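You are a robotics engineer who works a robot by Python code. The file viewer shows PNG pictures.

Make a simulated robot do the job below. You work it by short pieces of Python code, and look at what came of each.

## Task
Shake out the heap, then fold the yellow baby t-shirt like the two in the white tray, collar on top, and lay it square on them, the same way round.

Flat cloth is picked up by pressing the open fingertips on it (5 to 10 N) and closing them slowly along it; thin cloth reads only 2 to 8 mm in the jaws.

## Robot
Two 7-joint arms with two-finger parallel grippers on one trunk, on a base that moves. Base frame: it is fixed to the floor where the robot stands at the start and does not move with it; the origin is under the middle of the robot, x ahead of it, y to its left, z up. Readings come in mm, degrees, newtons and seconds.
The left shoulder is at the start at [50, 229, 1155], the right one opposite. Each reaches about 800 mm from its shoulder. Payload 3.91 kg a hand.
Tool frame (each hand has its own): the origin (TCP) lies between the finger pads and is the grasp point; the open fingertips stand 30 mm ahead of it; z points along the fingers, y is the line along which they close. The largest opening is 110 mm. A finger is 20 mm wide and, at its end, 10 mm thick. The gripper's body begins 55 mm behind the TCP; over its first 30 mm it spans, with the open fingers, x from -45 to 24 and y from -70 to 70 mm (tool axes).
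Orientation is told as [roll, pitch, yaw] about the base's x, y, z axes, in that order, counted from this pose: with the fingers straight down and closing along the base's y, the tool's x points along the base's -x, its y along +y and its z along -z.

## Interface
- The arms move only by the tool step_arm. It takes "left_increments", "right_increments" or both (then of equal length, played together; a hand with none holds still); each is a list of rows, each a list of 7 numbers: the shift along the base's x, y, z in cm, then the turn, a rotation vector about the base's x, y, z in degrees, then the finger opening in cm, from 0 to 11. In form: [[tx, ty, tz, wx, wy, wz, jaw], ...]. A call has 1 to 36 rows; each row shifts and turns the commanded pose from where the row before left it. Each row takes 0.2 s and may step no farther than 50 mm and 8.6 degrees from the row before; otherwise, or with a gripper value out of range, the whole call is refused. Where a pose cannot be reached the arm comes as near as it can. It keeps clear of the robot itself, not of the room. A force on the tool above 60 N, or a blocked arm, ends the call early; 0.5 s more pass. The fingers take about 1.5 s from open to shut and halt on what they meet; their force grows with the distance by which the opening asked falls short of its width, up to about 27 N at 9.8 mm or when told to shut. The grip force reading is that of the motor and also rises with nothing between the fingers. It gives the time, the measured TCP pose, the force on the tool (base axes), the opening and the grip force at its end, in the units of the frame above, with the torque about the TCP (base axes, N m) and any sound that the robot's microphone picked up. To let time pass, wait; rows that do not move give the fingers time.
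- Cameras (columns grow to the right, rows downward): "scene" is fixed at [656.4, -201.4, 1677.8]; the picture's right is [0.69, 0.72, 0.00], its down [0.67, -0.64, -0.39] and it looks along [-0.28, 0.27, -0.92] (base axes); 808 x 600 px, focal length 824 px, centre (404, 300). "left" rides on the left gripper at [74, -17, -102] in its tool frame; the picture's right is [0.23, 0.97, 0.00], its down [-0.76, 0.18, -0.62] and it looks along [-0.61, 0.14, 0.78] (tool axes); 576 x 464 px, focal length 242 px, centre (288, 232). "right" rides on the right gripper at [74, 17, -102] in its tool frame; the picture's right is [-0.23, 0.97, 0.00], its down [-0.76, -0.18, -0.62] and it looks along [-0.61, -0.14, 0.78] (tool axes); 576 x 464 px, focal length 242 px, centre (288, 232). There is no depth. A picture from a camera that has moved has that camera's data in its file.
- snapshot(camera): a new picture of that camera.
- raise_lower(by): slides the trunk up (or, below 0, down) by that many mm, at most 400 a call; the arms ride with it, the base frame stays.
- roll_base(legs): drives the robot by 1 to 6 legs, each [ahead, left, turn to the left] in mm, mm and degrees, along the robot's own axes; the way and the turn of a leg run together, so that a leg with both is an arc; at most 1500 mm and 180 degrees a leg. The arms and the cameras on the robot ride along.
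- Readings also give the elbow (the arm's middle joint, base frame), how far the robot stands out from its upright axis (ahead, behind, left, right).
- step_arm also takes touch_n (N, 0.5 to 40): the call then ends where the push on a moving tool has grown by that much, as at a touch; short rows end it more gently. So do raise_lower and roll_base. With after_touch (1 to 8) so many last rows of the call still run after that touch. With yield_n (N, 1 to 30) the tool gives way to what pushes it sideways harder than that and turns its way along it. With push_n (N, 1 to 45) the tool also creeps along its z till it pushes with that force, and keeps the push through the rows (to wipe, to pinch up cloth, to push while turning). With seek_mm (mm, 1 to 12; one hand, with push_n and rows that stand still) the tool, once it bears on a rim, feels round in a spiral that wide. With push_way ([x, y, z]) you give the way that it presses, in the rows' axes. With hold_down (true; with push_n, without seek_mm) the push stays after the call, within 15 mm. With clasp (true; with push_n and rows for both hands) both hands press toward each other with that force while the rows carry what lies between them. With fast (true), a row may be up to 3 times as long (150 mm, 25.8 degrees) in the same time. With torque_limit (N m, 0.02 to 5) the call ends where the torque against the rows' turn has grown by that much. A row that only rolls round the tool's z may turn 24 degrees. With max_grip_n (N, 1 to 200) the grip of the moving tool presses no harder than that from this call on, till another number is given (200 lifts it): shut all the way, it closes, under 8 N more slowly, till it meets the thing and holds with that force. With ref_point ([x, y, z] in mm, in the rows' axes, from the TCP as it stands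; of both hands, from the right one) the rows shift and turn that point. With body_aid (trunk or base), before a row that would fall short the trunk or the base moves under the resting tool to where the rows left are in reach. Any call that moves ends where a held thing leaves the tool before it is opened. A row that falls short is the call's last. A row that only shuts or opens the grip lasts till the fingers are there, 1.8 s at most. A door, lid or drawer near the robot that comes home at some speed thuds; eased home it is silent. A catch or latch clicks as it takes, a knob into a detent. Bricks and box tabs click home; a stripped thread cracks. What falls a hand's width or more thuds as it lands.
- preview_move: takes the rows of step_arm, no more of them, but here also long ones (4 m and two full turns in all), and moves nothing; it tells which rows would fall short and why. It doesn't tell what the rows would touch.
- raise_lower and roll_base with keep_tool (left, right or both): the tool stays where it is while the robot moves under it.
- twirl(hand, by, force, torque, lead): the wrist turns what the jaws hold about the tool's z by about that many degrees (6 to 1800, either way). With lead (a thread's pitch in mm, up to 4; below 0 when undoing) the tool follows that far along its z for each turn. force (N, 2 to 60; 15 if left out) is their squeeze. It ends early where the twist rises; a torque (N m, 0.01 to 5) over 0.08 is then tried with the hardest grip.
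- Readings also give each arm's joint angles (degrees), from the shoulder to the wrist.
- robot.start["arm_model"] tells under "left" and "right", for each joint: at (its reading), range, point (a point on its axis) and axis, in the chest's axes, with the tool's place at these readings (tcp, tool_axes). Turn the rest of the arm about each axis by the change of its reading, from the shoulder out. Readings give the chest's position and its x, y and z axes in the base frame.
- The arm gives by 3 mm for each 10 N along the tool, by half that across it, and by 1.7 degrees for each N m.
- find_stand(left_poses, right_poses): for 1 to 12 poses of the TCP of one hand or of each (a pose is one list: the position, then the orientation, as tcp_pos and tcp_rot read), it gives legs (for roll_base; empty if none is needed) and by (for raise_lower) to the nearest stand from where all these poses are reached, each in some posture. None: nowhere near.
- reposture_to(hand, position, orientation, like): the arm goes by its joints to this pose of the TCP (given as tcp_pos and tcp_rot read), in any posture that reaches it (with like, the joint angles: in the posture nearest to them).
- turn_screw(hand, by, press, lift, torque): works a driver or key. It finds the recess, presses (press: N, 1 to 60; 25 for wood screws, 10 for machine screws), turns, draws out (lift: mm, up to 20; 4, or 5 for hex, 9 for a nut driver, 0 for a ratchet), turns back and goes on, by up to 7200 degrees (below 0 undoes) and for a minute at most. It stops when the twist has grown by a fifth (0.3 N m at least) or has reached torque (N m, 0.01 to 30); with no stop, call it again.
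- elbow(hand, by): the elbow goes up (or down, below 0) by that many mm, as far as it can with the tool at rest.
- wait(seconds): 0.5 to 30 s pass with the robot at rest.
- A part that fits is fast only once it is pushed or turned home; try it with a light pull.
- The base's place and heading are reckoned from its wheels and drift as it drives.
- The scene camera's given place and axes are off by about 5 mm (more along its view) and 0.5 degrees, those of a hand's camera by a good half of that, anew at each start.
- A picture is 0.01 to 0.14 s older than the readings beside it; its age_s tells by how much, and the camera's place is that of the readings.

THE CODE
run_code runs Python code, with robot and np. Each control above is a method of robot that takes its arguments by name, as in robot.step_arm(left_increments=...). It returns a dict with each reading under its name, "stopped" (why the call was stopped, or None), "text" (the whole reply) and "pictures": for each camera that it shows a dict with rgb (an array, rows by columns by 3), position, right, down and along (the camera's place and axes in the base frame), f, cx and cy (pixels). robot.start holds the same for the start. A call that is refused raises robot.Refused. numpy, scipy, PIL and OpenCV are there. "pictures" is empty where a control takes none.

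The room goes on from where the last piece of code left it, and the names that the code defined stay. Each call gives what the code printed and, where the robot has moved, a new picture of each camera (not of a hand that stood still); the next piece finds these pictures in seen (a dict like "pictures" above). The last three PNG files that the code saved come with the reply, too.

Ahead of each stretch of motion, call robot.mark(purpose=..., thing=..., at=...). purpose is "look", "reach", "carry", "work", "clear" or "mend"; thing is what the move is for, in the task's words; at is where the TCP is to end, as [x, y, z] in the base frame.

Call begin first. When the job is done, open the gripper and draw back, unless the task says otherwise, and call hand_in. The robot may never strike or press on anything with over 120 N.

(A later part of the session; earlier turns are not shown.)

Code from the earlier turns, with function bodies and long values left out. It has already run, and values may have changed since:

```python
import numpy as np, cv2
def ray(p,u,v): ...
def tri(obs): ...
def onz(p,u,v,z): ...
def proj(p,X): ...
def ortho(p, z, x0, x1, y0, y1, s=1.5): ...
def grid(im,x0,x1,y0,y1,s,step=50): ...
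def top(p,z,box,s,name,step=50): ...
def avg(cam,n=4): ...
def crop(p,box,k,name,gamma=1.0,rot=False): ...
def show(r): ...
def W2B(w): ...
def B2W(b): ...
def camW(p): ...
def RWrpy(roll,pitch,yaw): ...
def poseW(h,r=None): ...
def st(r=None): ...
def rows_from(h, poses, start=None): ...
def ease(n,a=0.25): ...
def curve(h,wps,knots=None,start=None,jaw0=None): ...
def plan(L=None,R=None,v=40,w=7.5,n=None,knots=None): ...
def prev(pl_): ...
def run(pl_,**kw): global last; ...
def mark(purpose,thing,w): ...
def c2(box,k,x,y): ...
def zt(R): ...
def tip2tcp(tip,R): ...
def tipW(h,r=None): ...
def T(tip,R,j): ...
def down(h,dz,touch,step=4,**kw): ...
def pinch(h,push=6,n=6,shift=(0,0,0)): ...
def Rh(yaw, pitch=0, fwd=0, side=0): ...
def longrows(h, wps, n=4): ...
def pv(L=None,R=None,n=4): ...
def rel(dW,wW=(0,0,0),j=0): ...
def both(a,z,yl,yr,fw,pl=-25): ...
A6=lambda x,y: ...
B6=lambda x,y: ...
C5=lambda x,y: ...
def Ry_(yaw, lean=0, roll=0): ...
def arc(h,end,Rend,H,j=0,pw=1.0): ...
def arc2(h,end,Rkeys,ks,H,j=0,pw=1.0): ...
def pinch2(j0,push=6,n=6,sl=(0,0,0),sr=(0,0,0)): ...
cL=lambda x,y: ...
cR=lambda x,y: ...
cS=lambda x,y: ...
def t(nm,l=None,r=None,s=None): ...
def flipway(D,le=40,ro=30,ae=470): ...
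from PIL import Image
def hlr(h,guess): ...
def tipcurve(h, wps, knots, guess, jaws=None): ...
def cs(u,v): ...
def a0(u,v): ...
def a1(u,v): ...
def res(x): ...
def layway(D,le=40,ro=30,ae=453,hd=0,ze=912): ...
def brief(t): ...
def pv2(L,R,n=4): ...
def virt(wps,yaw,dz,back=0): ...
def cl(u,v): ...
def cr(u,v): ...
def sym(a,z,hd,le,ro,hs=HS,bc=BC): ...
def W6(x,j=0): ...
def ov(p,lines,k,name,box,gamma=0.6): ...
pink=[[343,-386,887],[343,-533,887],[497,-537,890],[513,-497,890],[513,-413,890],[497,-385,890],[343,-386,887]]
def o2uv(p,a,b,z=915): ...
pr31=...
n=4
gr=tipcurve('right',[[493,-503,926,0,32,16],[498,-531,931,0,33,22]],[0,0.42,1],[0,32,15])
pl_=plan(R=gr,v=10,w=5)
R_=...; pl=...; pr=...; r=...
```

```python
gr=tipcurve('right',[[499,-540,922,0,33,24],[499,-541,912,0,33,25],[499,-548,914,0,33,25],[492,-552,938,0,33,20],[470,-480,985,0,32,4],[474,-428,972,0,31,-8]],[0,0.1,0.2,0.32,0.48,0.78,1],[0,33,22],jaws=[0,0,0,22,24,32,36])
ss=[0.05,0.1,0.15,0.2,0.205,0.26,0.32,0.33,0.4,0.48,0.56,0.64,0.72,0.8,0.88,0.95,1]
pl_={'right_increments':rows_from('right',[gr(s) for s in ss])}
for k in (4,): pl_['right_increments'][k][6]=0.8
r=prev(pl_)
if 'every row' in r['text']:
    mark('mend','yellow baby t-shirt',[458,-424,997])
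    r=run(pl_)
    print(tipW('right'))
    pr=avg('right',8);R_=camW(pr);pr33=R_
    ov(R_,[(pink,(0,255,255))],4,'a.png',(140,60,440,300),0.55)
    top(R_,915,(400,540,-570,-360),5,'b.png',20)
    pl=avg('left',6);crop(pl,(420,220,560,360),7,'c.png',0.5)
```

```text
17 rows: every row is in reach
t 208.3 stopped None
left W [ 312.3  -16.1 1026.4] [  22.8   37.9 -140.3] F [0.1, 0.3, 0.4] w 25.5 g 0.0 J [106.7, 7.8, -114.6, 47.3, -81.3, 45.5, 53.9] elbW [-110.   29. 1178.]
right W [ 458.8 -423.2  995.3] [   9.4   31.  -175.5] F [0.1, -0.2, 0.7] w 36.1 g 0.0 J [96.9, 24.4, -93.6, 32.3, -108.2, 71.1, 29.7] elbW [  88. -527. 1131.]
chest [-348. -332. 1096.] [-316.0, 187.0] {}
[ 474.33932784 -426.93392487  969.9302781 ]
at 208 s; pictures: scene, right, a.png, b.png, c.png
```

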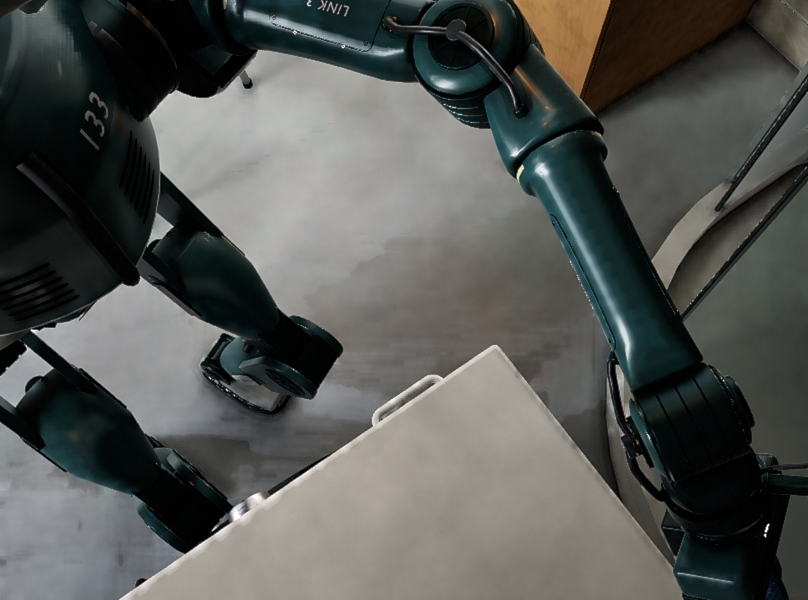

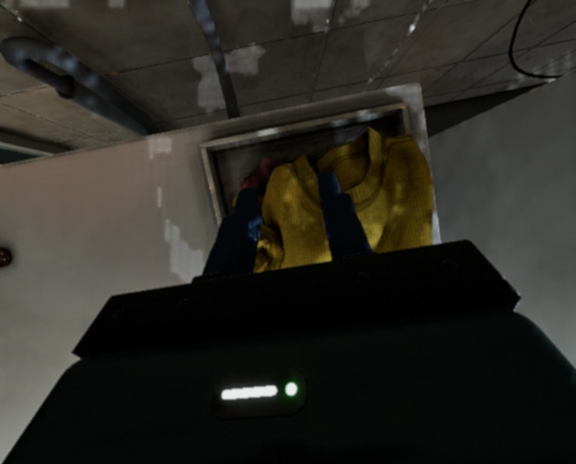

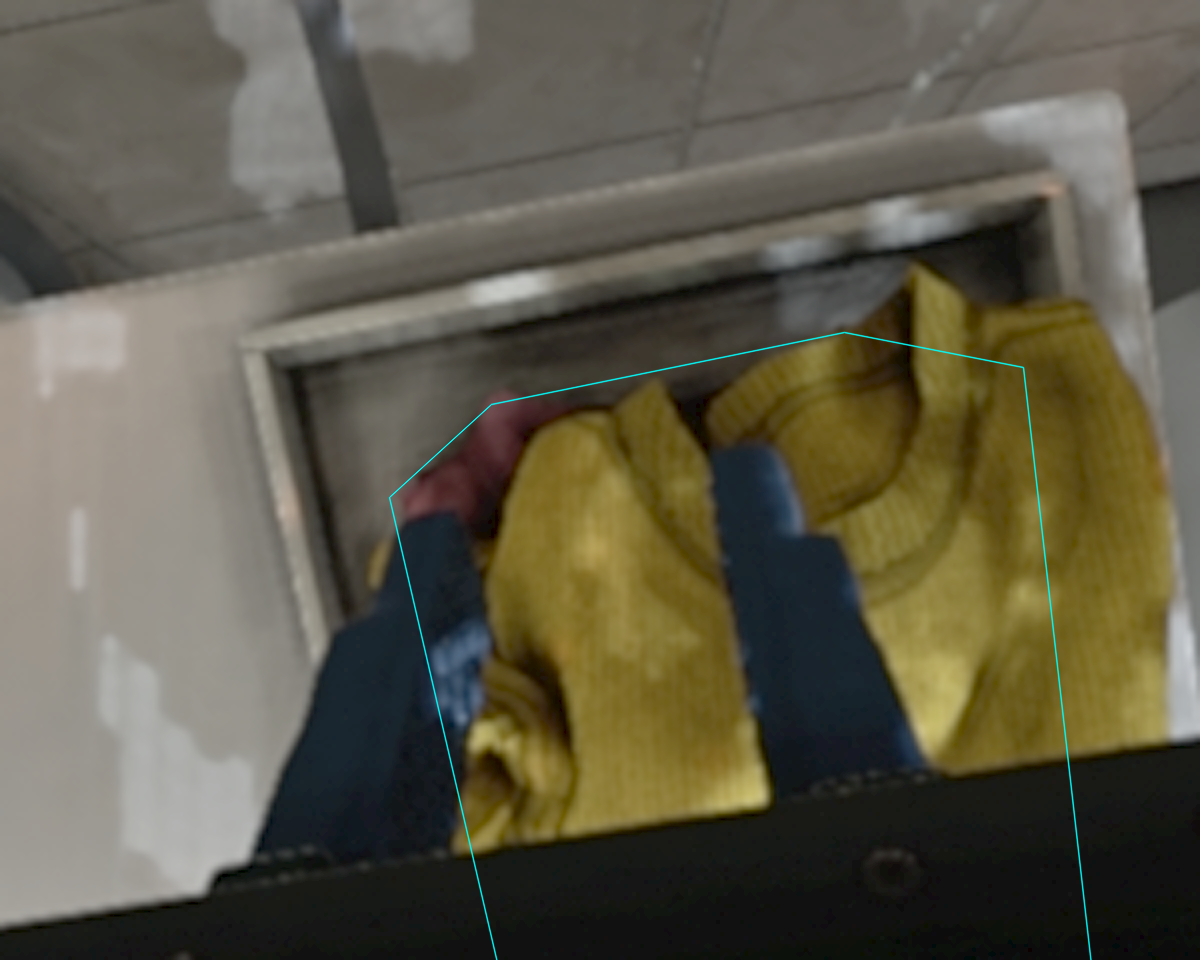

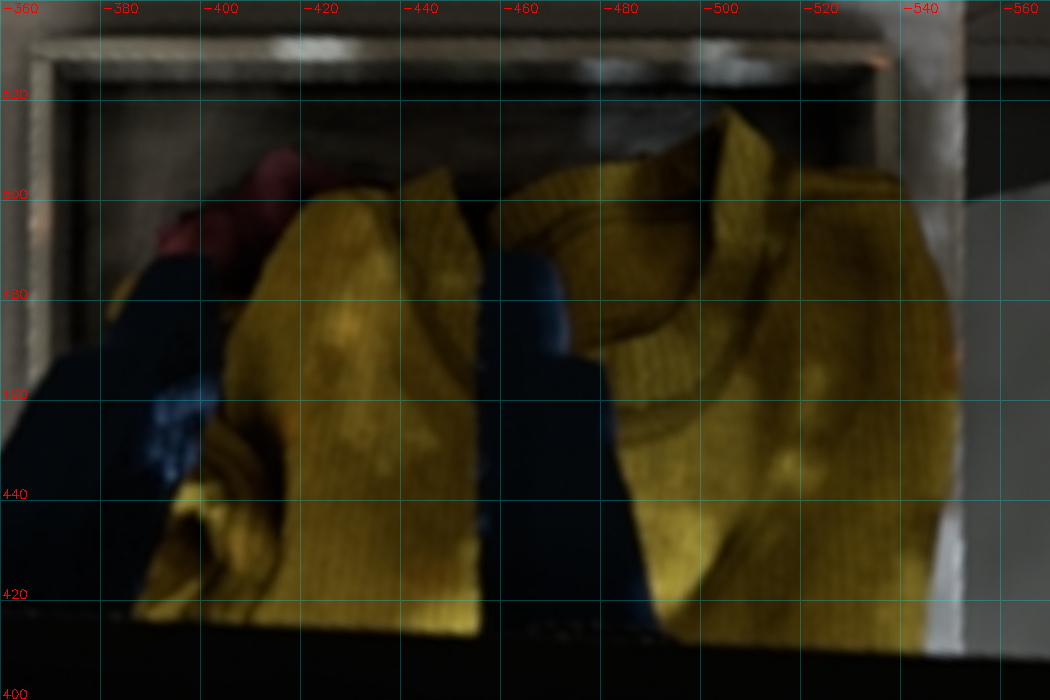

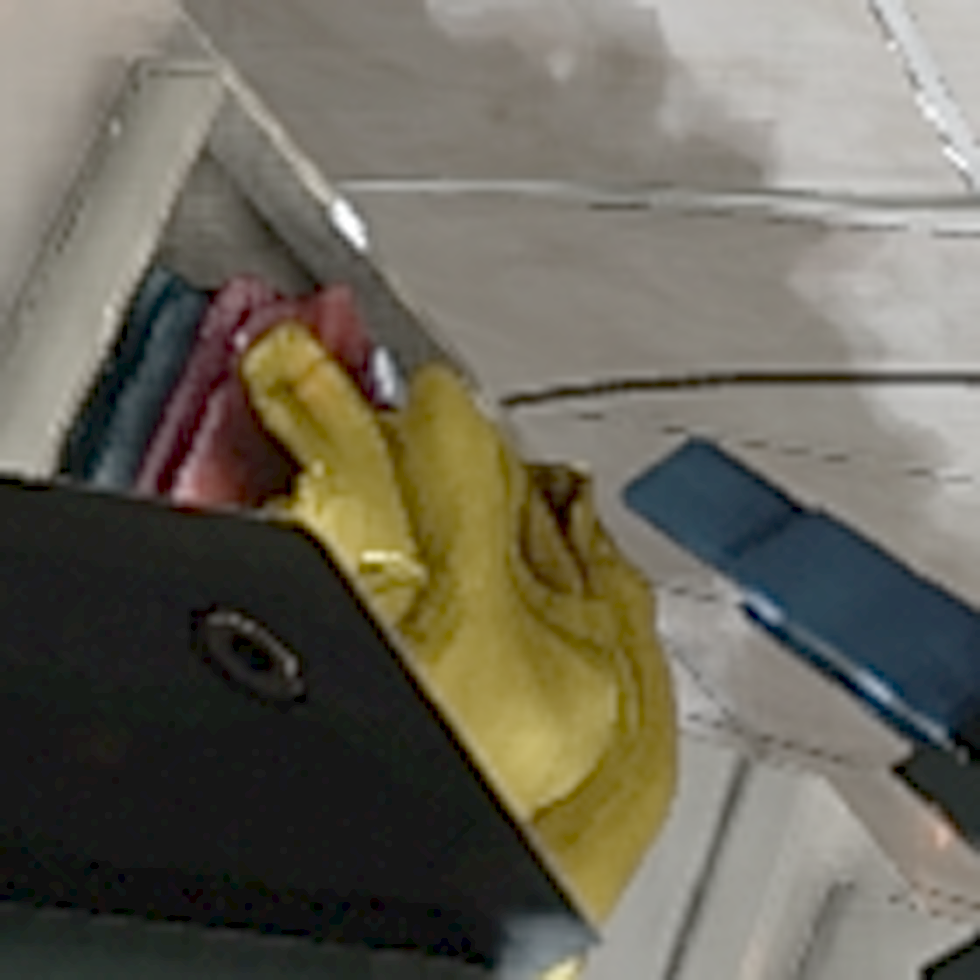

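```python
print('L sh far',tri([o2uv(pr33,502,-428),o2uv(pr31,499,-434,920)]))
print('L collar',tri([o2uv(pr33,506,-449),o2uv(pr31,504,-458,920)]))
for le,ro in ((33,-12),(36,-12),(38,-12),(40,-14)):
    print(le,ro,pv2(None,[T([486,-416,935],Ry_(0,le,ro),24),T([493,-418,905],Ry_(0,le,ro),24),T([494,-415,928],Ry_(0,le,ro),0),T([499,-388,930],Ry_(0,le+3,ro-3),0),T([499,-376,914],Ry_(0,le+3,ro-3),0)]))
```

```text
L sh far (array([ 502.46109547, -428.17657469,  905.23880302]), [1.1, 1.1])
L collar (array([ 509.05666247, -451.34519141,  895.30325459]), [0.5, 0.5])
33 -12 right:12, 13, 16, 19  5.0mm
36 -12 OK
38 -12 OK
40 -14 OK
at 208 s; pictures: scene
```

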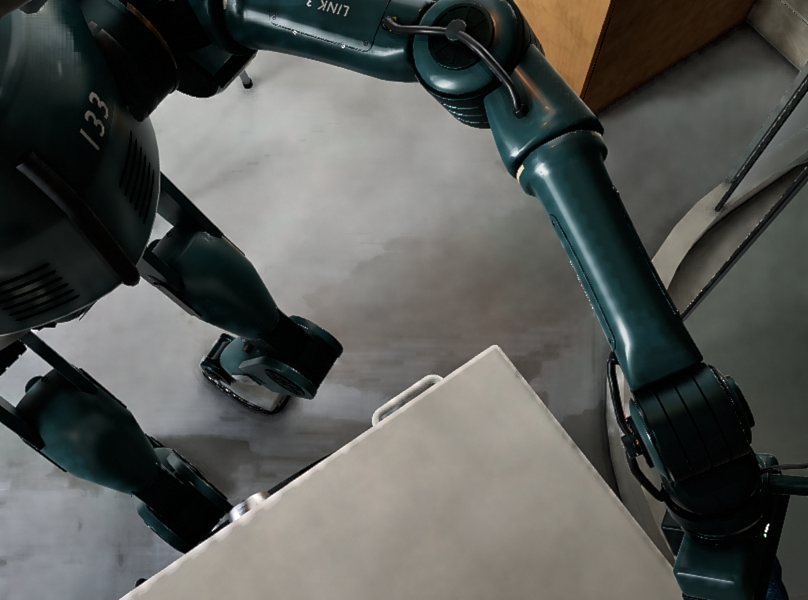

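```python
gr=tipcurve('right',[[486,-415,936,0,36,-12],[493,-418,905,0,36,-12]],[0,0.52,1],[0,31,-8],jaws=[36,25,25])
pl_=plan(R=gr,v=13,w=5)
r=prev(pl_)
if 'every row' in r['text']:
    mark('mend','yellow baby t-shirt',[475,-413,929])
    r=run(pl_)
    print(tipW('right'))
    pr=avg('right',6);R_=camW(pr)
    ov(R_,[(pink,(0,255,255))],5,'a.png',(190,80,430,280),0.55)
    pl=avg('left',6);crop(pl,(420,220,560,360),7,'c.png',0.5)
```

```text
7 rows: every row is in reach
t 210.1 stopped None
left W [ 312.3  -16.1 1026.4] [  22.8   37.9 -140.3] F [-0.7, 0.0, 0.0] w 25.5 g 0.1 J [106.7, 7.8, -114.6, 47.3, -81.3, 45.5, 53.9] elbW [-110.   29. 1178.]
right W [ 475.1 -415.   929.9] [  14.6   35.1 -171.3] F [0.0, -0.2, 0.2] w 25.1 g 0.1 J [90.2, 21.2, -96.7, 29.2, -113.3, 61.4, 33.0] elbW [  92. -510. 1096.]
chest [-348. -332. 1096.] [-316.0, 187.0] {}
[ 492.71287317 -419.9422935   906.14807047]
at 210 s; pictures: scene, right, a.png, c.png
```

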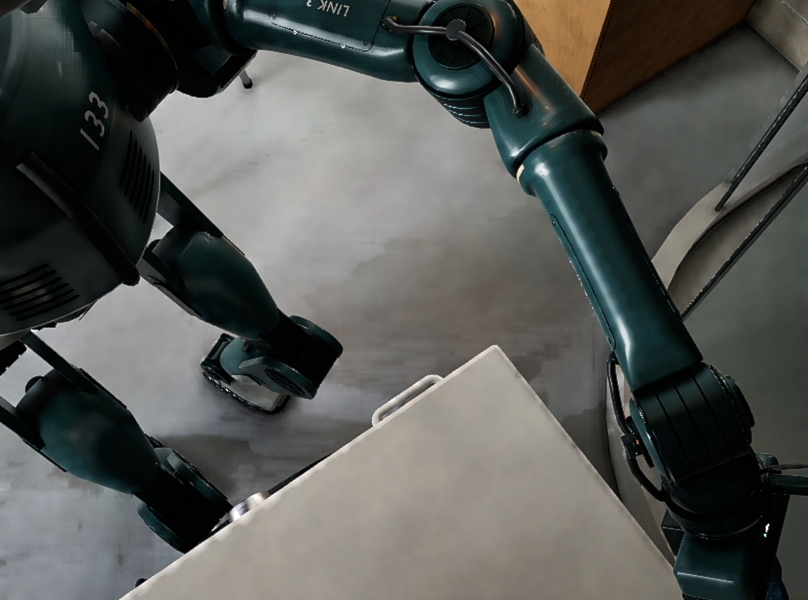

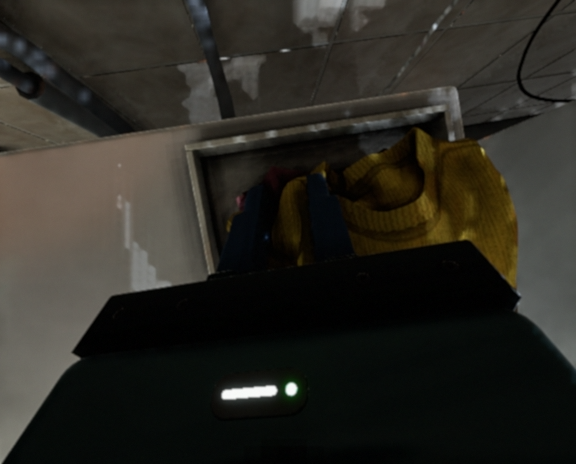

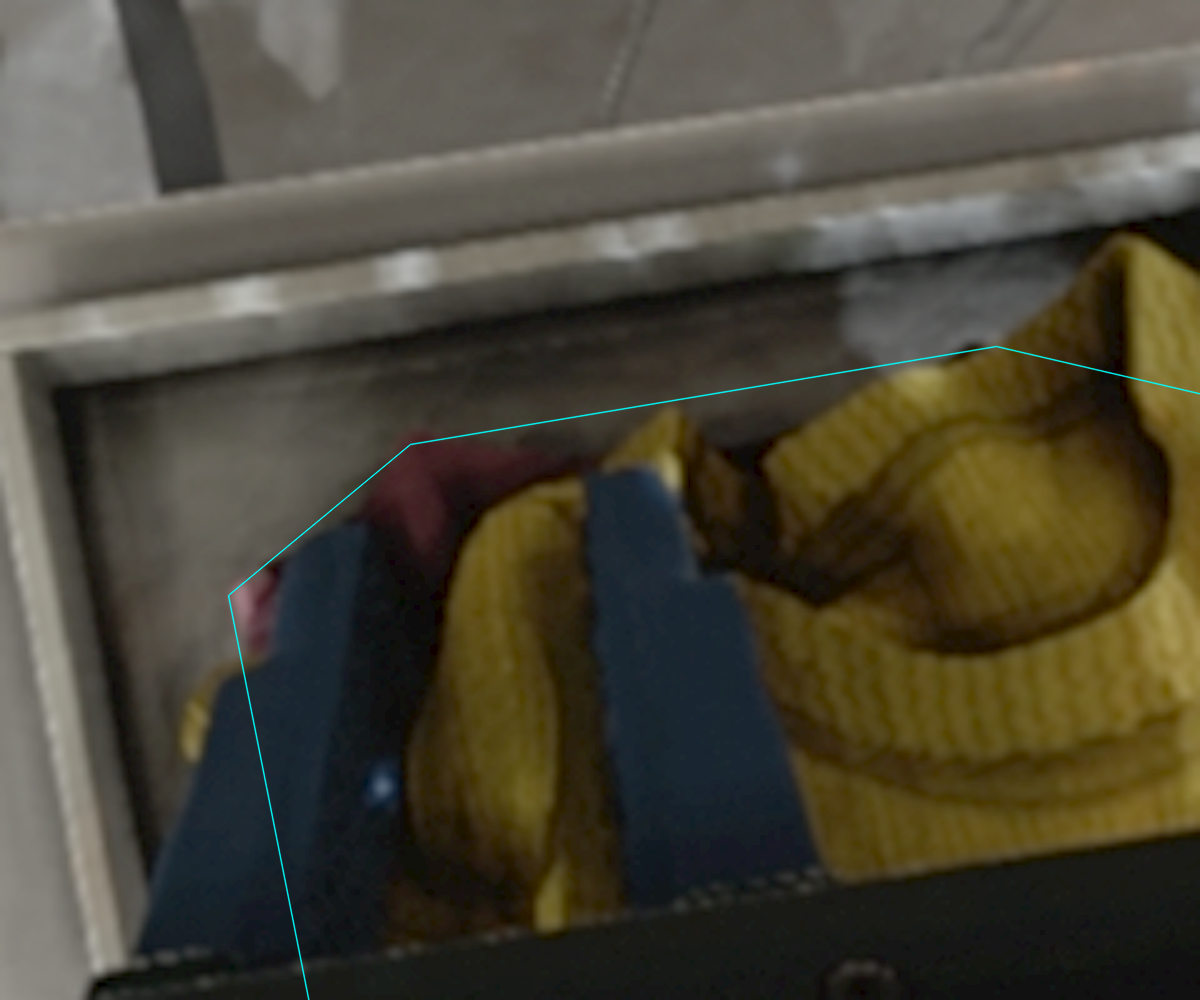

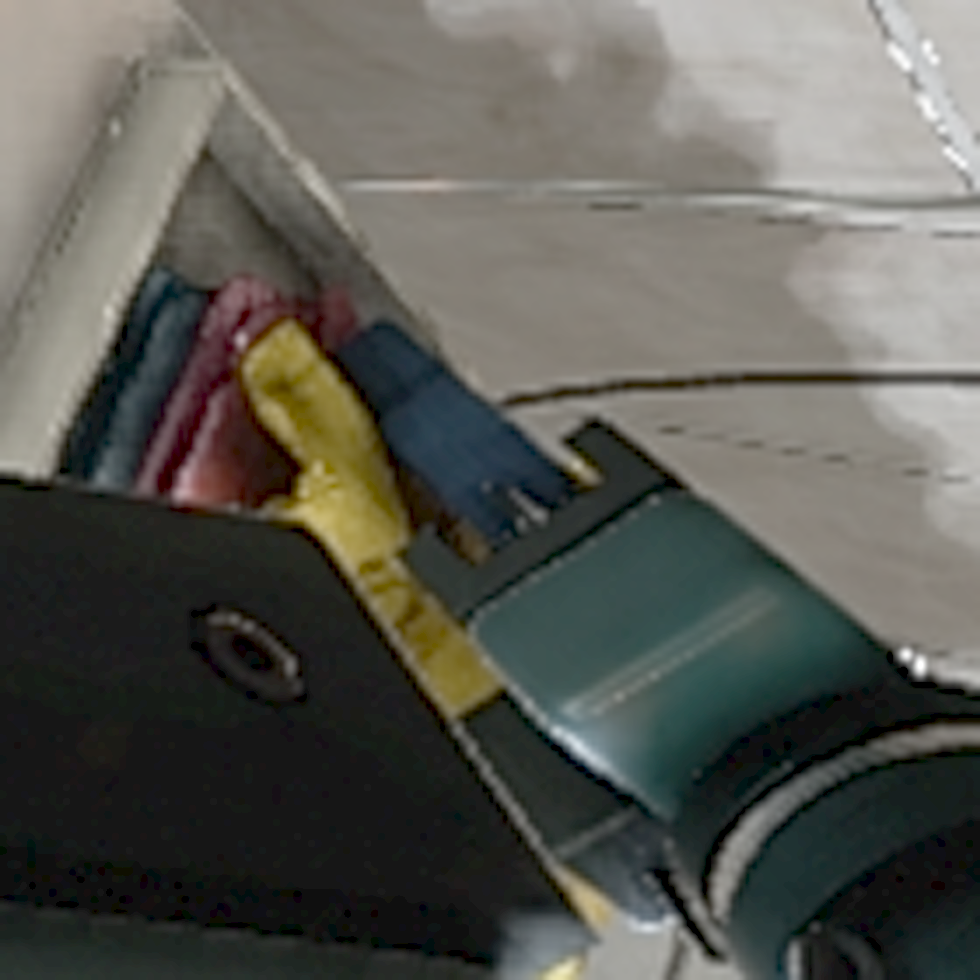

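```python
n=4
r=run({'right_increments':[rel([-1/n,-3/n,-2.5/n],j=25*(1-(i+1)/n)) for i in range(n)]+[rel([0,0,0],j=0)]*2})
print(tipW('right'))
if 1.0<r['right_width']<6:
    gr=tipcurve('right',[[493,-418,924,0,37,-13],[497,-392,929,0,39,-16]],[0,0.45,1],[0,36,-12])
    pl_=plan(R=gr,v=10,w=5)
    r=prev(pl_)
    if 'every row' in r['text']:
        mark('mend','yellow baby t-shirt',[478,-386,951])
        r=run(pl_)
        print(tipW('right'))
pr=avg('right',6);R_=camW(pr);pr34=R_
ov(R_,[(pink,(0,255,255))],4,'a.png',(210,70,510,290),0.55)
top(R_,915,(400,540,-570,-360),5,'b.png',20)
pl=avg('left',6);crop(pl,(420,220,560,360),7,'c.png',0.5)
```

```text
t 211.3 stopped None
left W [ 312.2  -15.9 1026.4] [  23.    37.9 -140.2] F [0.0, 0.0, 0.3] w 25.5 g 0.1 J [106.7, 7.8, -114.6, 47.3, -81.3, 45.5, 53.9] elbW [-110.   29. 1178.]
right W [ 473.2 -415.3  929.1] [  14.7   35.2 -171.2] F [-0.2, 0.2, 0.1] w 5.3 g 3.1 J [90.1, 22.1, -96.9, 30.7, -113.6, 61.4, 33.8] elbW [  88. -513. 1092.]
chest [-348. -332. 1096.] [-316.0, 187.0] {}
[ 490.88602604 -420.25360623  905.38806271]
8 rows: every row is in reach
t 213.4 stopped None
left W [ 312.3  -16.1 1026.4] [  22.9   37.8 -140.2] F [0.9, -0.5, 0.1] w 25.5 g 0.0 J [106.7, 7.8, -114.6, 47.3, -81.3, 45.5, 53.9] elbW [-110.   29. 1178.]
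right W [ 478.9 -386.7  950.2] [  20.3   37.3 -167.6] F [0.5, -0.6, -0.2] w 5.3 g 3.3 J [91.0, 13.0, -98.3, 19.6, -115.4, 61.2, 31.1] elbW [  87. -465. 1100.]
chest [-348. -332. 1096.] [-316.0, 187.0] {}
[ 497.78407306 -393.24951548  927.81802674]
at 214 s; pictures: scene, right, a.png, b.png, c.png
```

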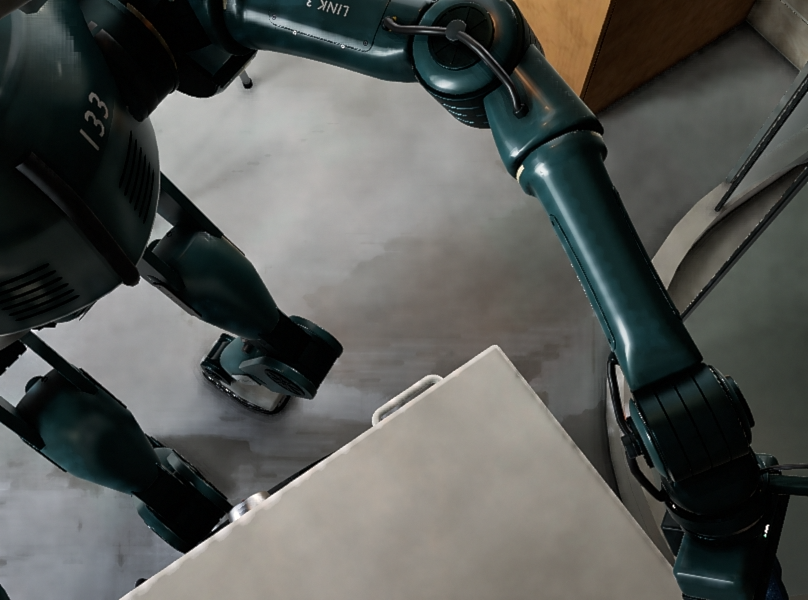

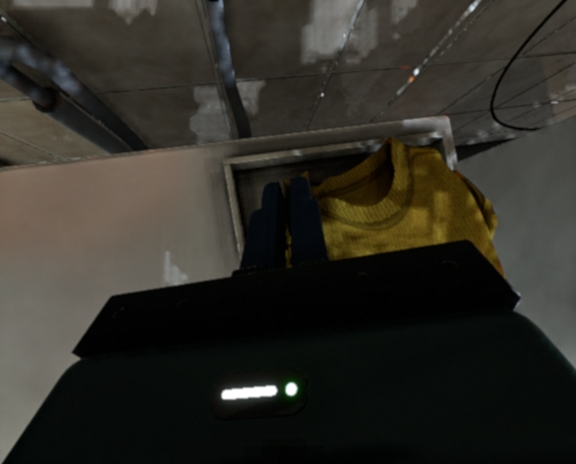

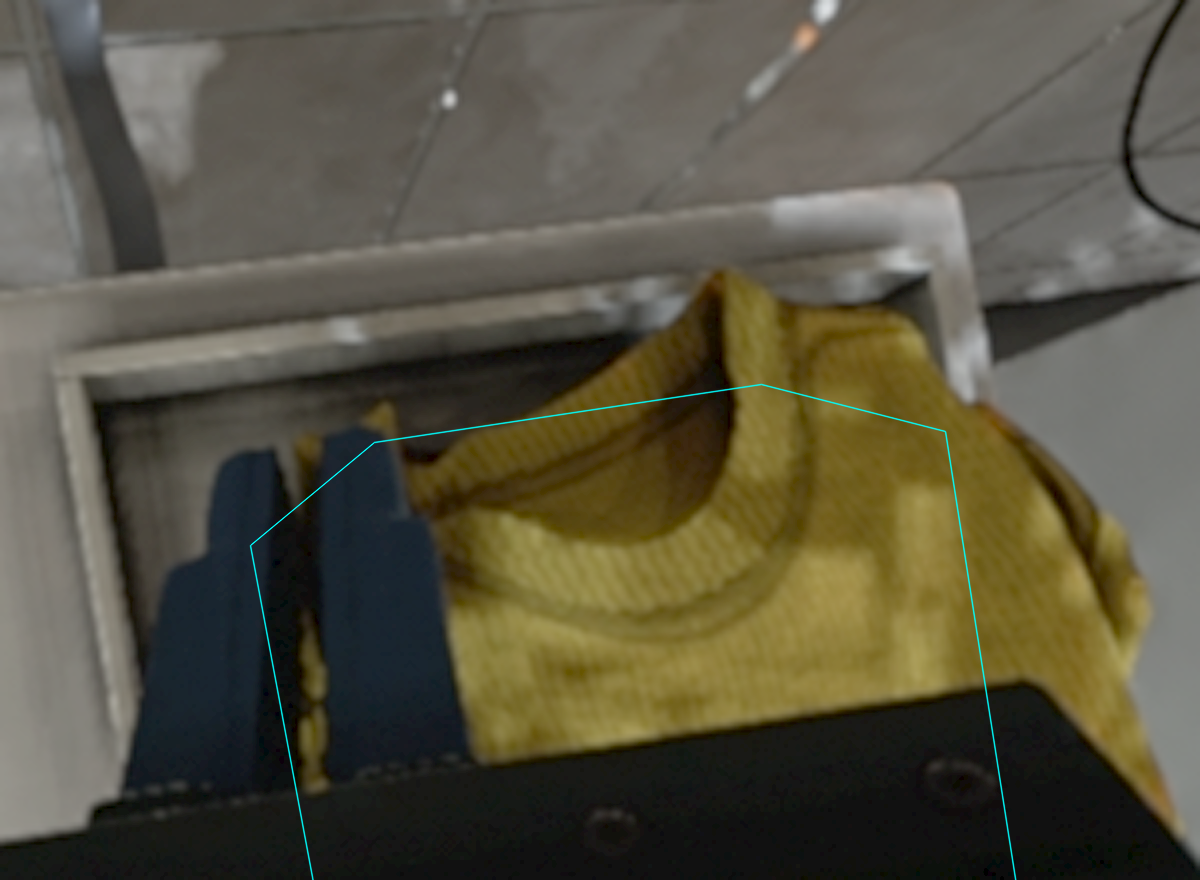

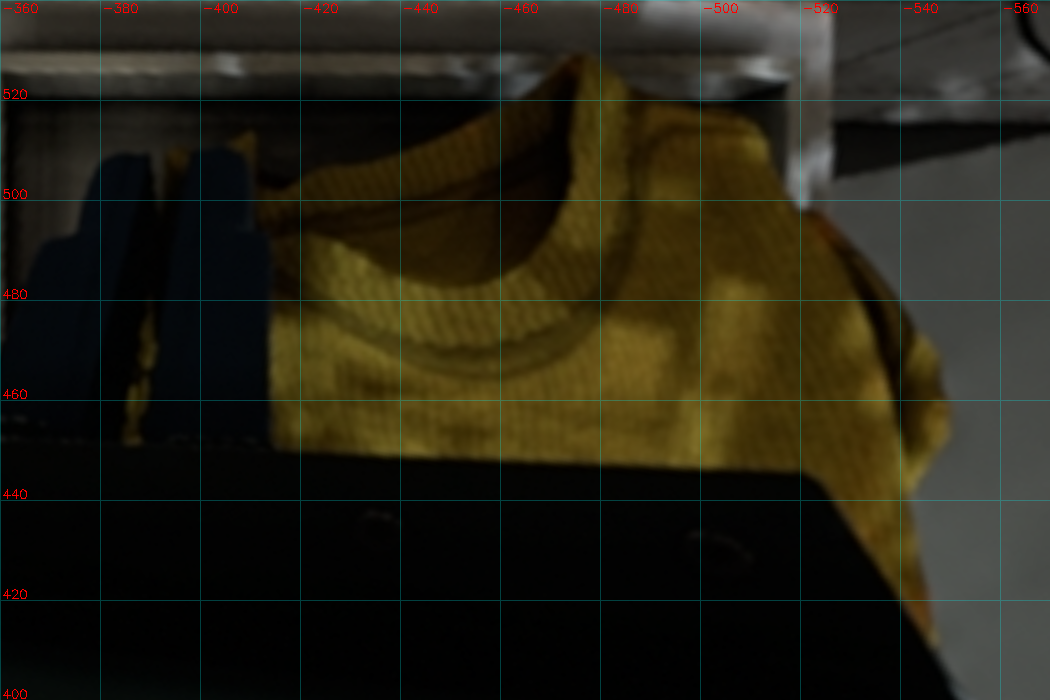

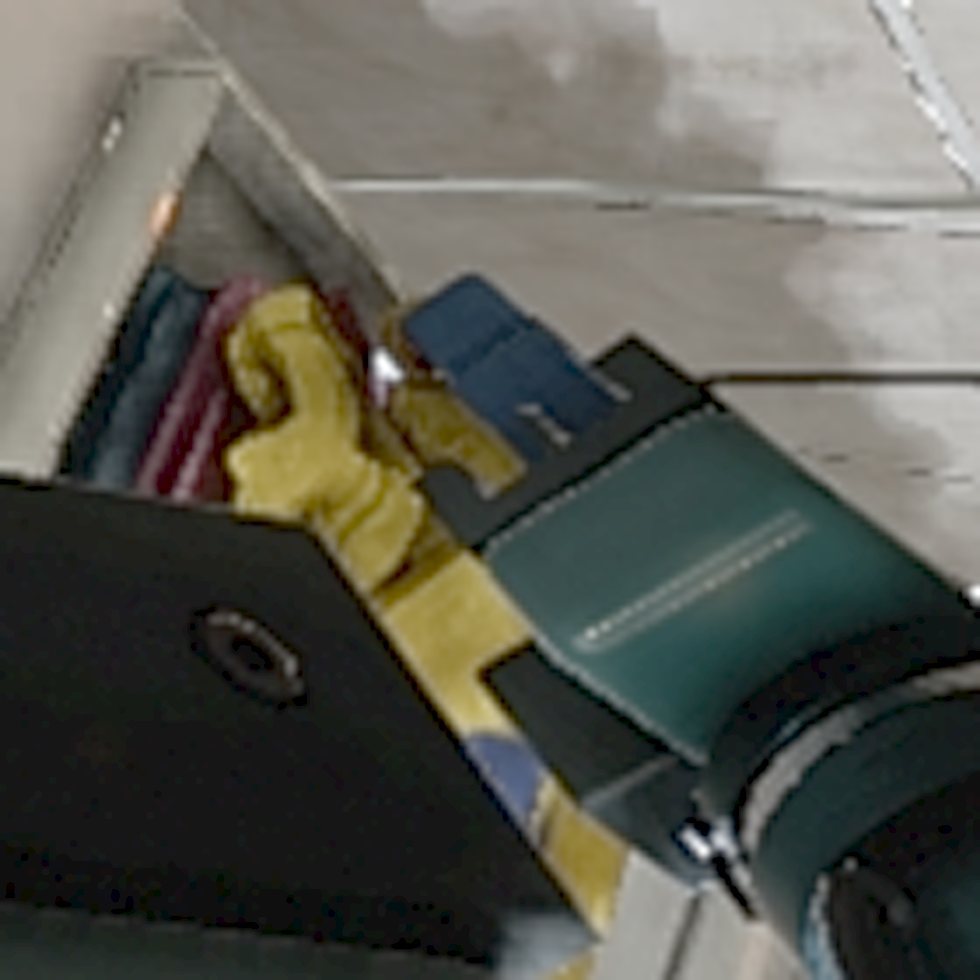

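```python
gr=tipcurve('right',[[493,-396,921,0,39,-16],[488,-399,913,0,39,-16],[488,-392,915,0,39,-16],[480,-388,942,0,38,-13],[430,-435,1005,0,34,-4],[395,-455,1030,0,32,0]],[0,0.1,0.2,0.32,0.48,0.8,1],[0,39,-16],jaws=[0,0,0,22,24,60,90])
ss=[0.05,0.1,0.15,0.2,0.205,0.26,0.32,0.33,0.4,0.48,0.56,0.64,0.72,0.8,0.88,0.95,1]
pl_={'right_increments':rows_from('right',[gr(s) for s in ss])}
pl_['right_increments'][4][6]=0.9
r=prev(pl_)
if 'every row' in r['text']:
    mark('mend','yellow baby t-shirt',[379,-455,1055])
    r=run(pl_)
    print(tipW('right'))
    pr=avg('right',8);R_=camW(pr);pr35=R_
    ov(R_,[(pink,(0,255,255))],5,'a.png',(170,60,410,280),0.55)
    top(R_,915,(320,540,-570,-350),4.5,'b.png',20)
    pl=avg('left',6);pl35=camW(pl);crop(pl,(420,220,560,360),7,'c.png',0.5)
```

```text
17 rows: every row is in reach
t 217.4 stopped None
left W [ 312.3  -15.7 1026.2] [  23.1   37.9 -140.2] F [0.8, -0.1, -0.5] w 25.5 g 0.1 J [106.6, 7.8, -114.6, 47.4, -81.3, 45.4, 54.0] elbW [-113.   31. 1180.]
right W [ 378.7 -454.5 1056.1] [   0.    32.  -179.6] F [0.2, 0.4, 0.1] w 90.0 g 0.0 J [105.7, 47.4, -93.3, 71.6, -105.1, 78.4, 45.3] elbW [  58. -652. 1158.]
chest [-348. -333. 1097.] [-316.0, 187.0] {}
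[ 394.55234057 -454.34946127 1030.65855712]
at 217 s; pictures: scene, right, a.png, b.png, c.png
```

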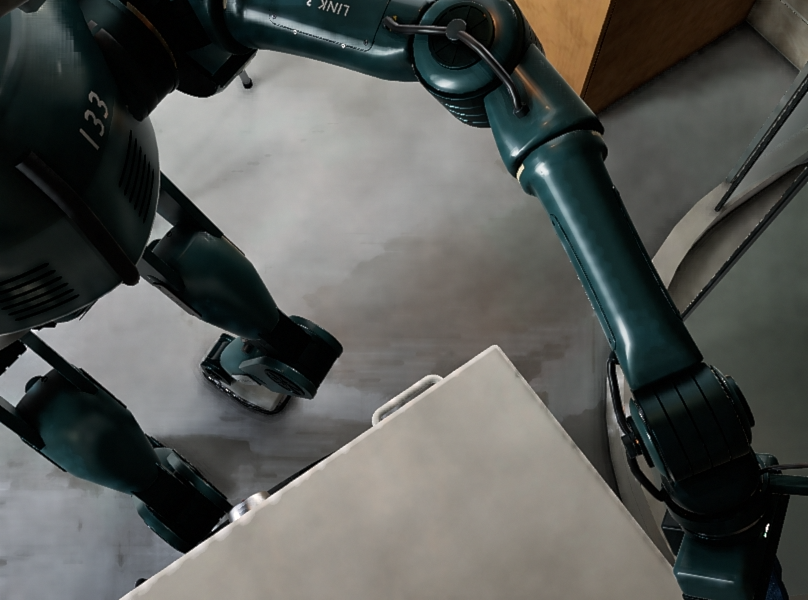

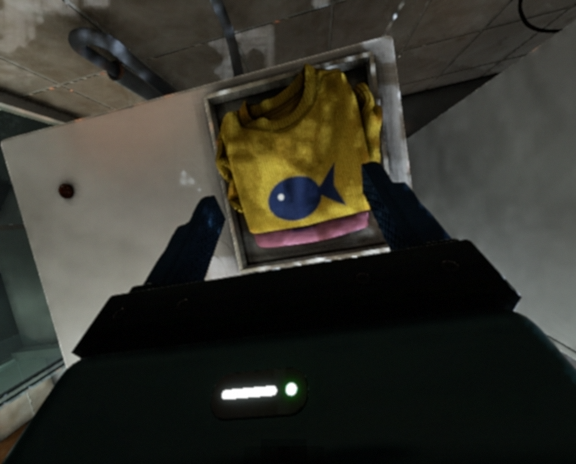

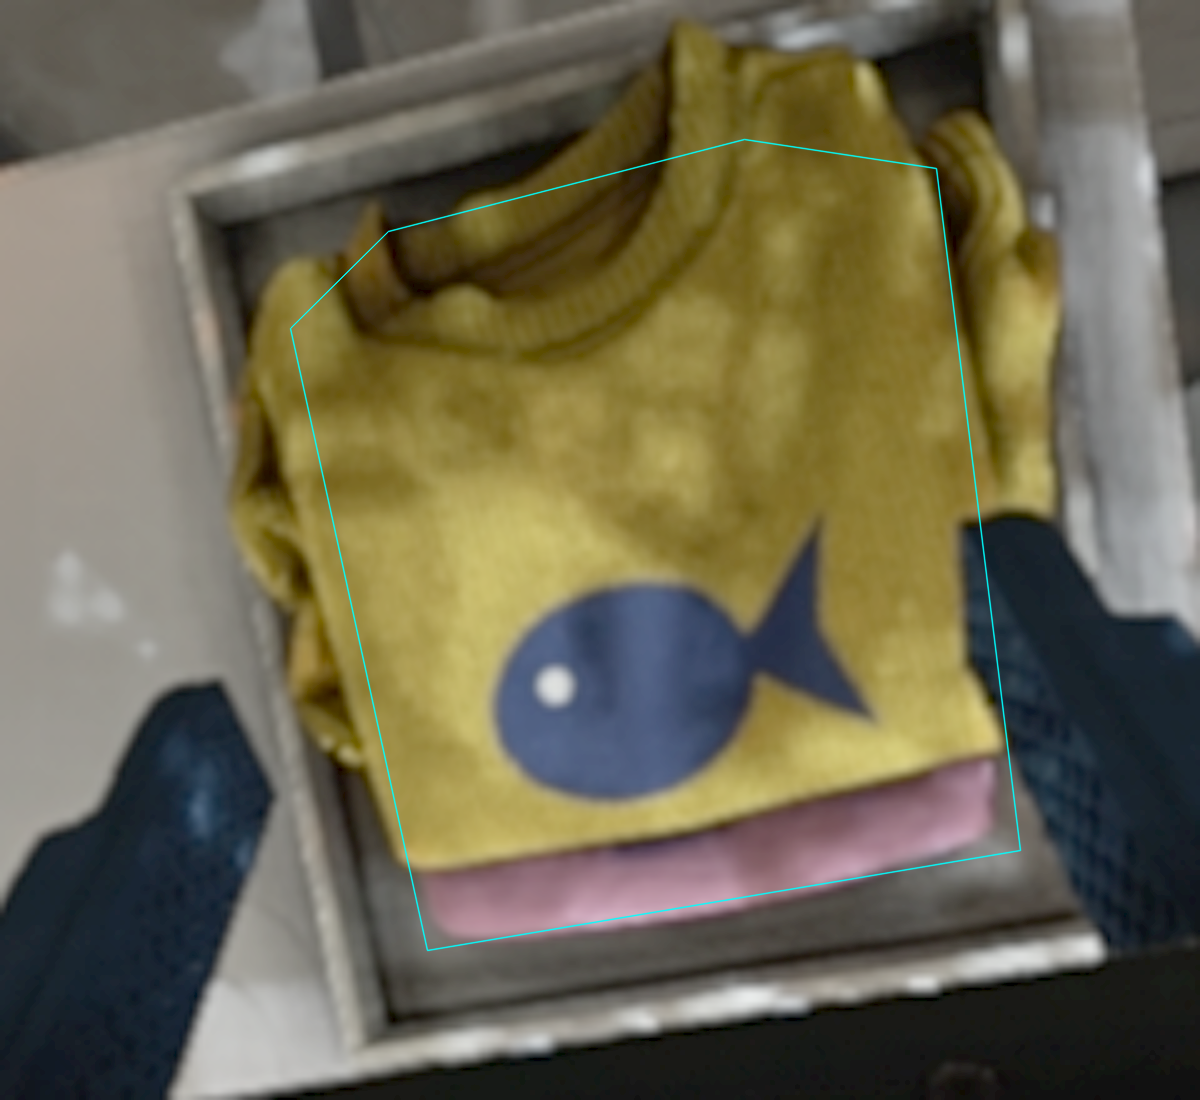

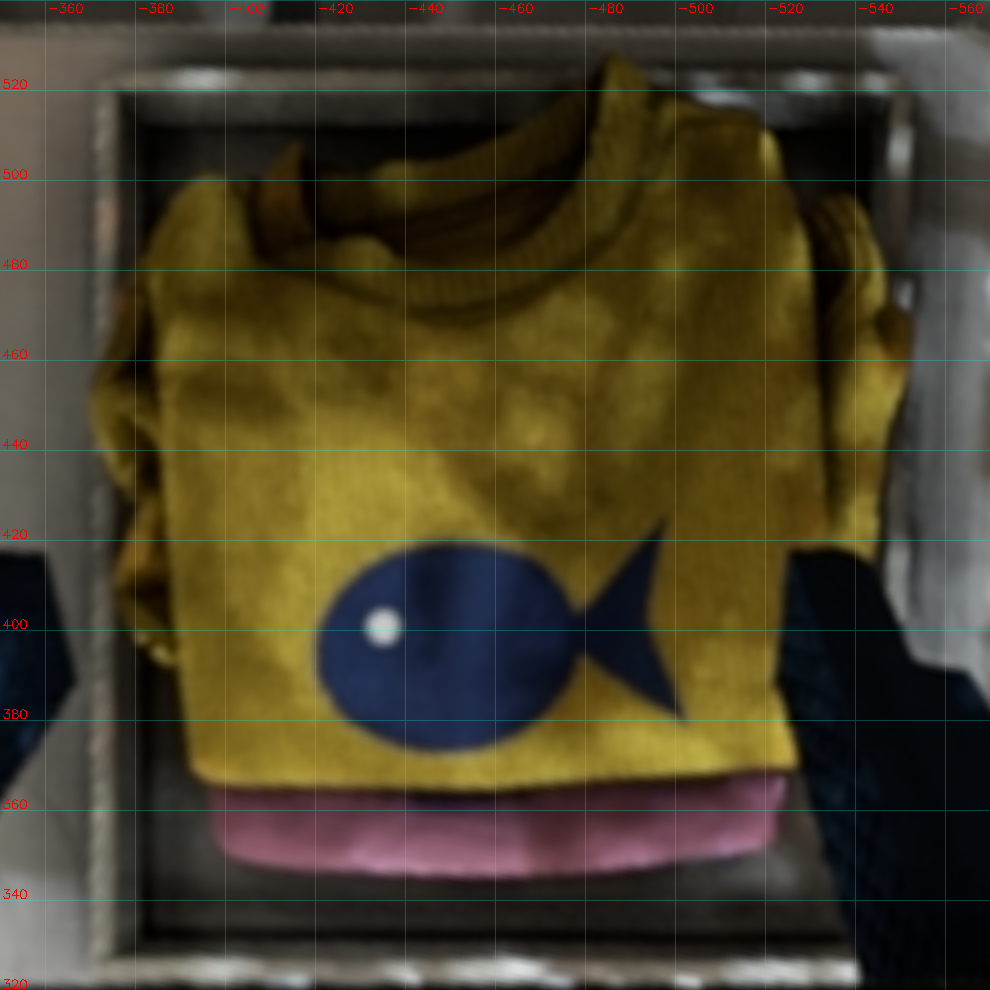

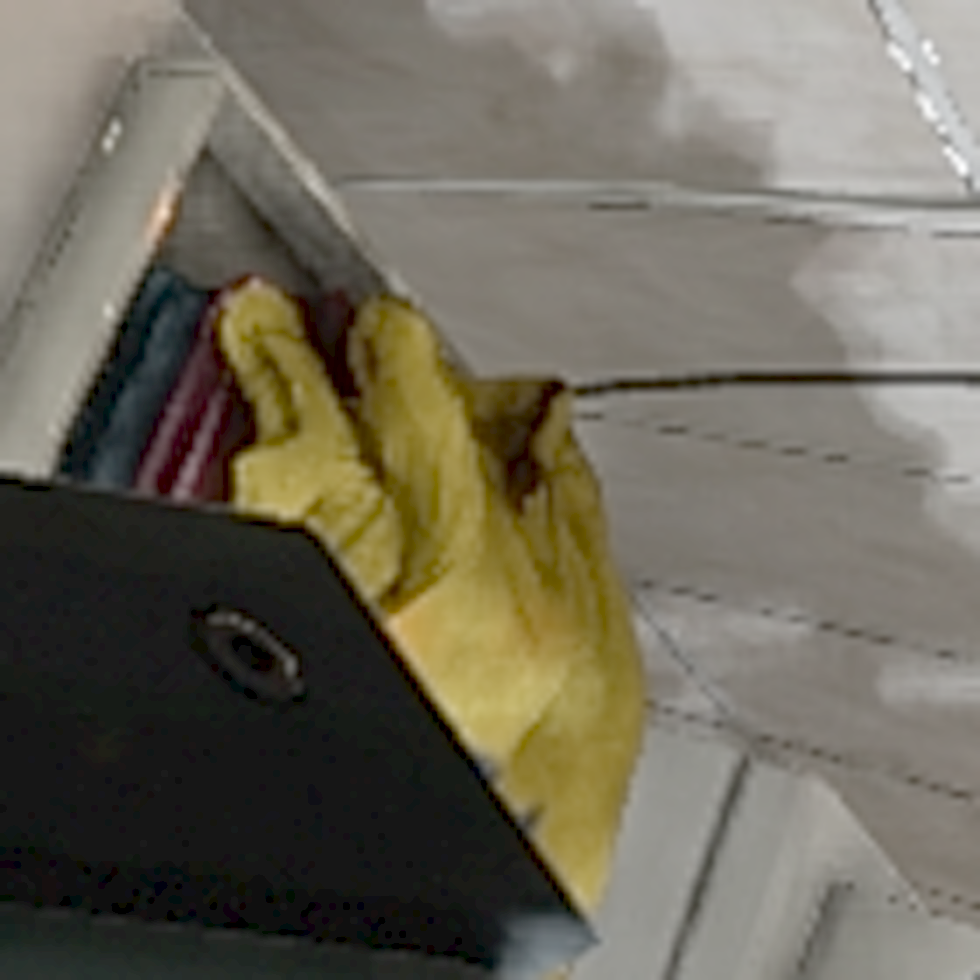

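```python
def l35(u,v): return (pl35,420+u/7,220+v/7)
print('tail far tip',tri([l35(538,805),o2uv(pr35,425,-498)]))
print('R collar',tri([l35(565,383),o2uv(pr35,527,-486)]))
print('L shoulder',tri([l35(385,297),o2uv(pr35,501,-396)]))
print('fish top',tri([l35(492,765),o2uv(pr35,420,-455)]))
print('L flap out',tri([l35(232,465),o2uv(pr35,450,-370)]))
print(pr35['position'].round(),pl35['position'].round())
for nm,ab in [('fold L',(367,-393)),('fold R',(370,-527)),('fold mid',(364,-460)),('pink edge',(345,-460)),('R flap',(468,-553)),('R flap far',(496,-538)),('L flap',(450,-370)),('L flap2',(410,-376))]:
    print(nm,[onz(*o2uv(pr35,*ab),z).round()[:2] for z in (885,900,915,930)])
```

```text
tail far tip (array([ 422.28884806, -496.95503063,  928.35898951]), [0.9, 0.9])
R collar (array([ 532.09135723, -486.24024329,  906.55930657]), [0.6, 0.6])
L shoulder (array([ 503.56929517, -394.09328017,  908.02781334]), [0.4, 0.4])
fish top (array([ 416.92440268, -456.52150637,  934.12926887]), [0.8, 0.8])
L flap out (array([ 446.14952333, -368.64927009,  906.86993504]), [5.7, 5.7])
[ 388. -474. 1182.] [ 281.   30. 1140.]
fold L [array([ 365., -384.]), array([ 366., -388.]), array([ 367., -393.]), array([ 368., -398.])]
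fold R [array([ 368., -533.]), array([ 369., -530.]), array([ 370., -527.]), array([ 371., -524.])]
fold mid [array([ 361., -458.]), array([ 363., -459.]), array([ 364., -460.]), array([ 365., -461.])]
pink edge [array([ 340., -458.]), array([ 343., -459.]), array([ 345., -460.]), array([ 347., -461.])]
R flap [array([ 477., -562.]), array([ 472., -557.]), array([ 468., -553.]), array([ 464., -549.])]
R flap far [array([ 508., -545.]), array([ 502., -542.]), array([ 496., -538.]), array([ 490., -534.])]
L flap [array([ 457., -358.]), array([ 453., -364.]), array([ 450., -370.]), array([ 447., -376.])]
L flap2 [array([ 412., -365.]), array([ 411., -371.]), array([ 410., -376.]), array([ 409., -382.])]
at 217 s; pictures: none, as the robot has not moved
```

```python
gr=tipcurve('right',[[415,-575,985,0,45,26]],[0,1],[0,32,0],jaws=[90,80])
pl_=plan(R=gr,v=30,w=6)
r=prev(pl_)
AX=np.array([-349,-331,0.])
print(pv2(None,virt([W6([415,-575,985,0,45,26],80)],-27,0,0)))
if 'every row' in r['text']:
    mark('mend','yellow baby t-shirt',[394,-584,1004])
    r=run(pl_)
    r=robot.roll_base(legs=[[0,0,-27]],keep_tool='right');last=r
    st();print(tipW('left'),tipW('right'))
    print([l for l in r['text'].split('\n') if 'robot x' in l or 'sound' in l.lower()], B2W([*r['robot x, y, heading'][:2],0]))
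```

```text
6 rows: every row is in reach
OK
t 219.1 stopped None
left W [ 312.2  -15.8 1026.3] [  23.1   37.9 -140.2] F [-0.3, -0.5, -0.2] w 25.5 g 0.0 J [106.6, 7.8, -114.6, 47.4, -81.3, 45.4, 54.0] elbW [-113.   31. 1180.]
right W [ 394.2 -583.5 1003.9] [-34.2  39.4 156.5] F [0.6, 0.3, 0.1] w 80.0 g 0.1 J [91.2, 73.3, -86.4, 79.7, -94.7, 44.6, 39.9] elbW [ -13. -762. 1103.]
chest [-348. -333. 1097.] [-316.0, 187.0] {}
t 223.5 stopped None
left W [ 386.  -342.1 1026.1] [  22.9   37.9 -166.7] F [0.1, -0.9, -0.2] w 25.5 g 0.0 J [106.7, 7.8, -114.6, 47.3, -81.3, 45.4, 53.9] elbW [  24. -115. 1176.]
right W [ 397.1 -577.5 1004.8] [-34.4  39.1 156.8] F [0.1, 0.2, -0.1] w 80.0 g 0.1 J [90.3, 20.0, -82.0, 38.2, -83.6, 46.3, 18.4] elbW [ -33. -682. 1102.]
chest [-347. -332. 1096.] [-316.0, 187.0] {}
[ 405.17965076 -349.58795686 1004.29321772] [ 418.15379979 -568.05685063  985.59020903]
['robot x, y, heading: [117.7, -202.3, -14.6]'] [-345.39141613 -333.43627527    0.        ]
at 223 s; pictures: scene, right, left
```

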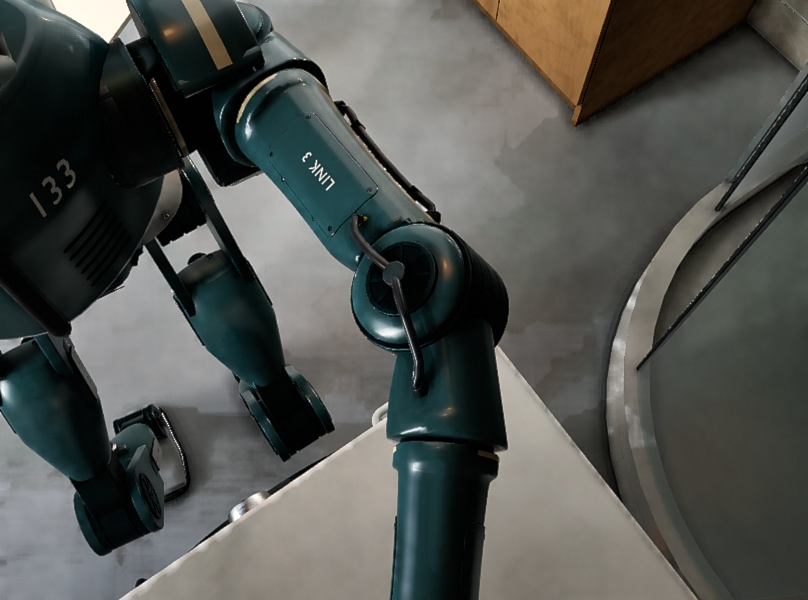

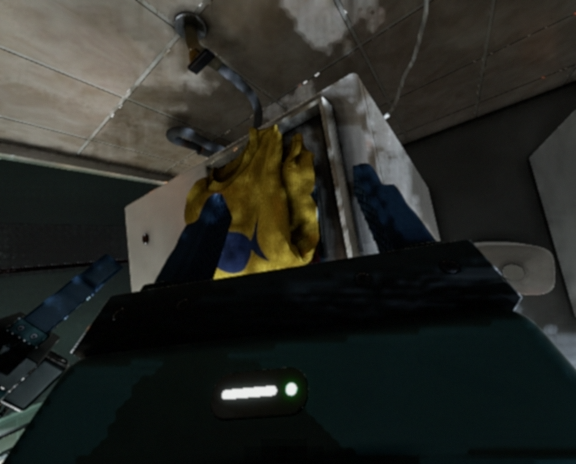

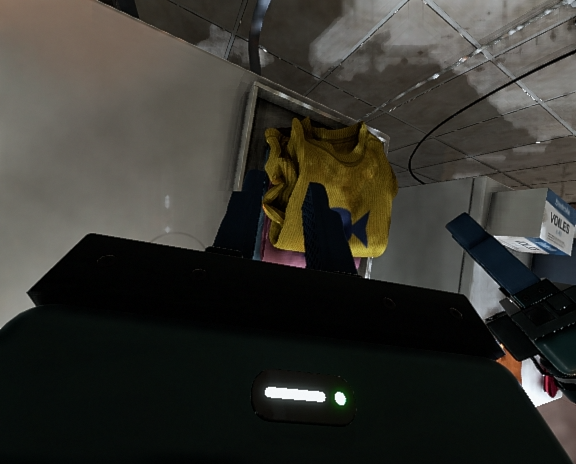

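```python
pl=avg('left',10);pr=avg('right',10)
pl36,pr36=camW(pl),camW(pr)
ov(pl36,[(pink,(0,255,255))],7,'a.png',(245,105,405,275),0.55)
ov(pr36,[(pink,(0,255,255))],7,'b.png',(180,110,340,285),0.55)
im1=top(pl36,908,(330,540,-470,-350),4.5,'t1.png',20);im2=top(pr36,908,(330,540,-580,-460),4.5,'t2.png',20)
Image.fromarray((255*(np.hstack([im1,im2])/255.)**0.6).astype(np.uint8)).save('c.png')
print(pl36['position'].round(),pr36['position'].round())
```

```text
[ 376. -287. 1141.] [ 376. -647. 1108.]
at 223 s; pictures: t1.png, t2.png, c.png
```

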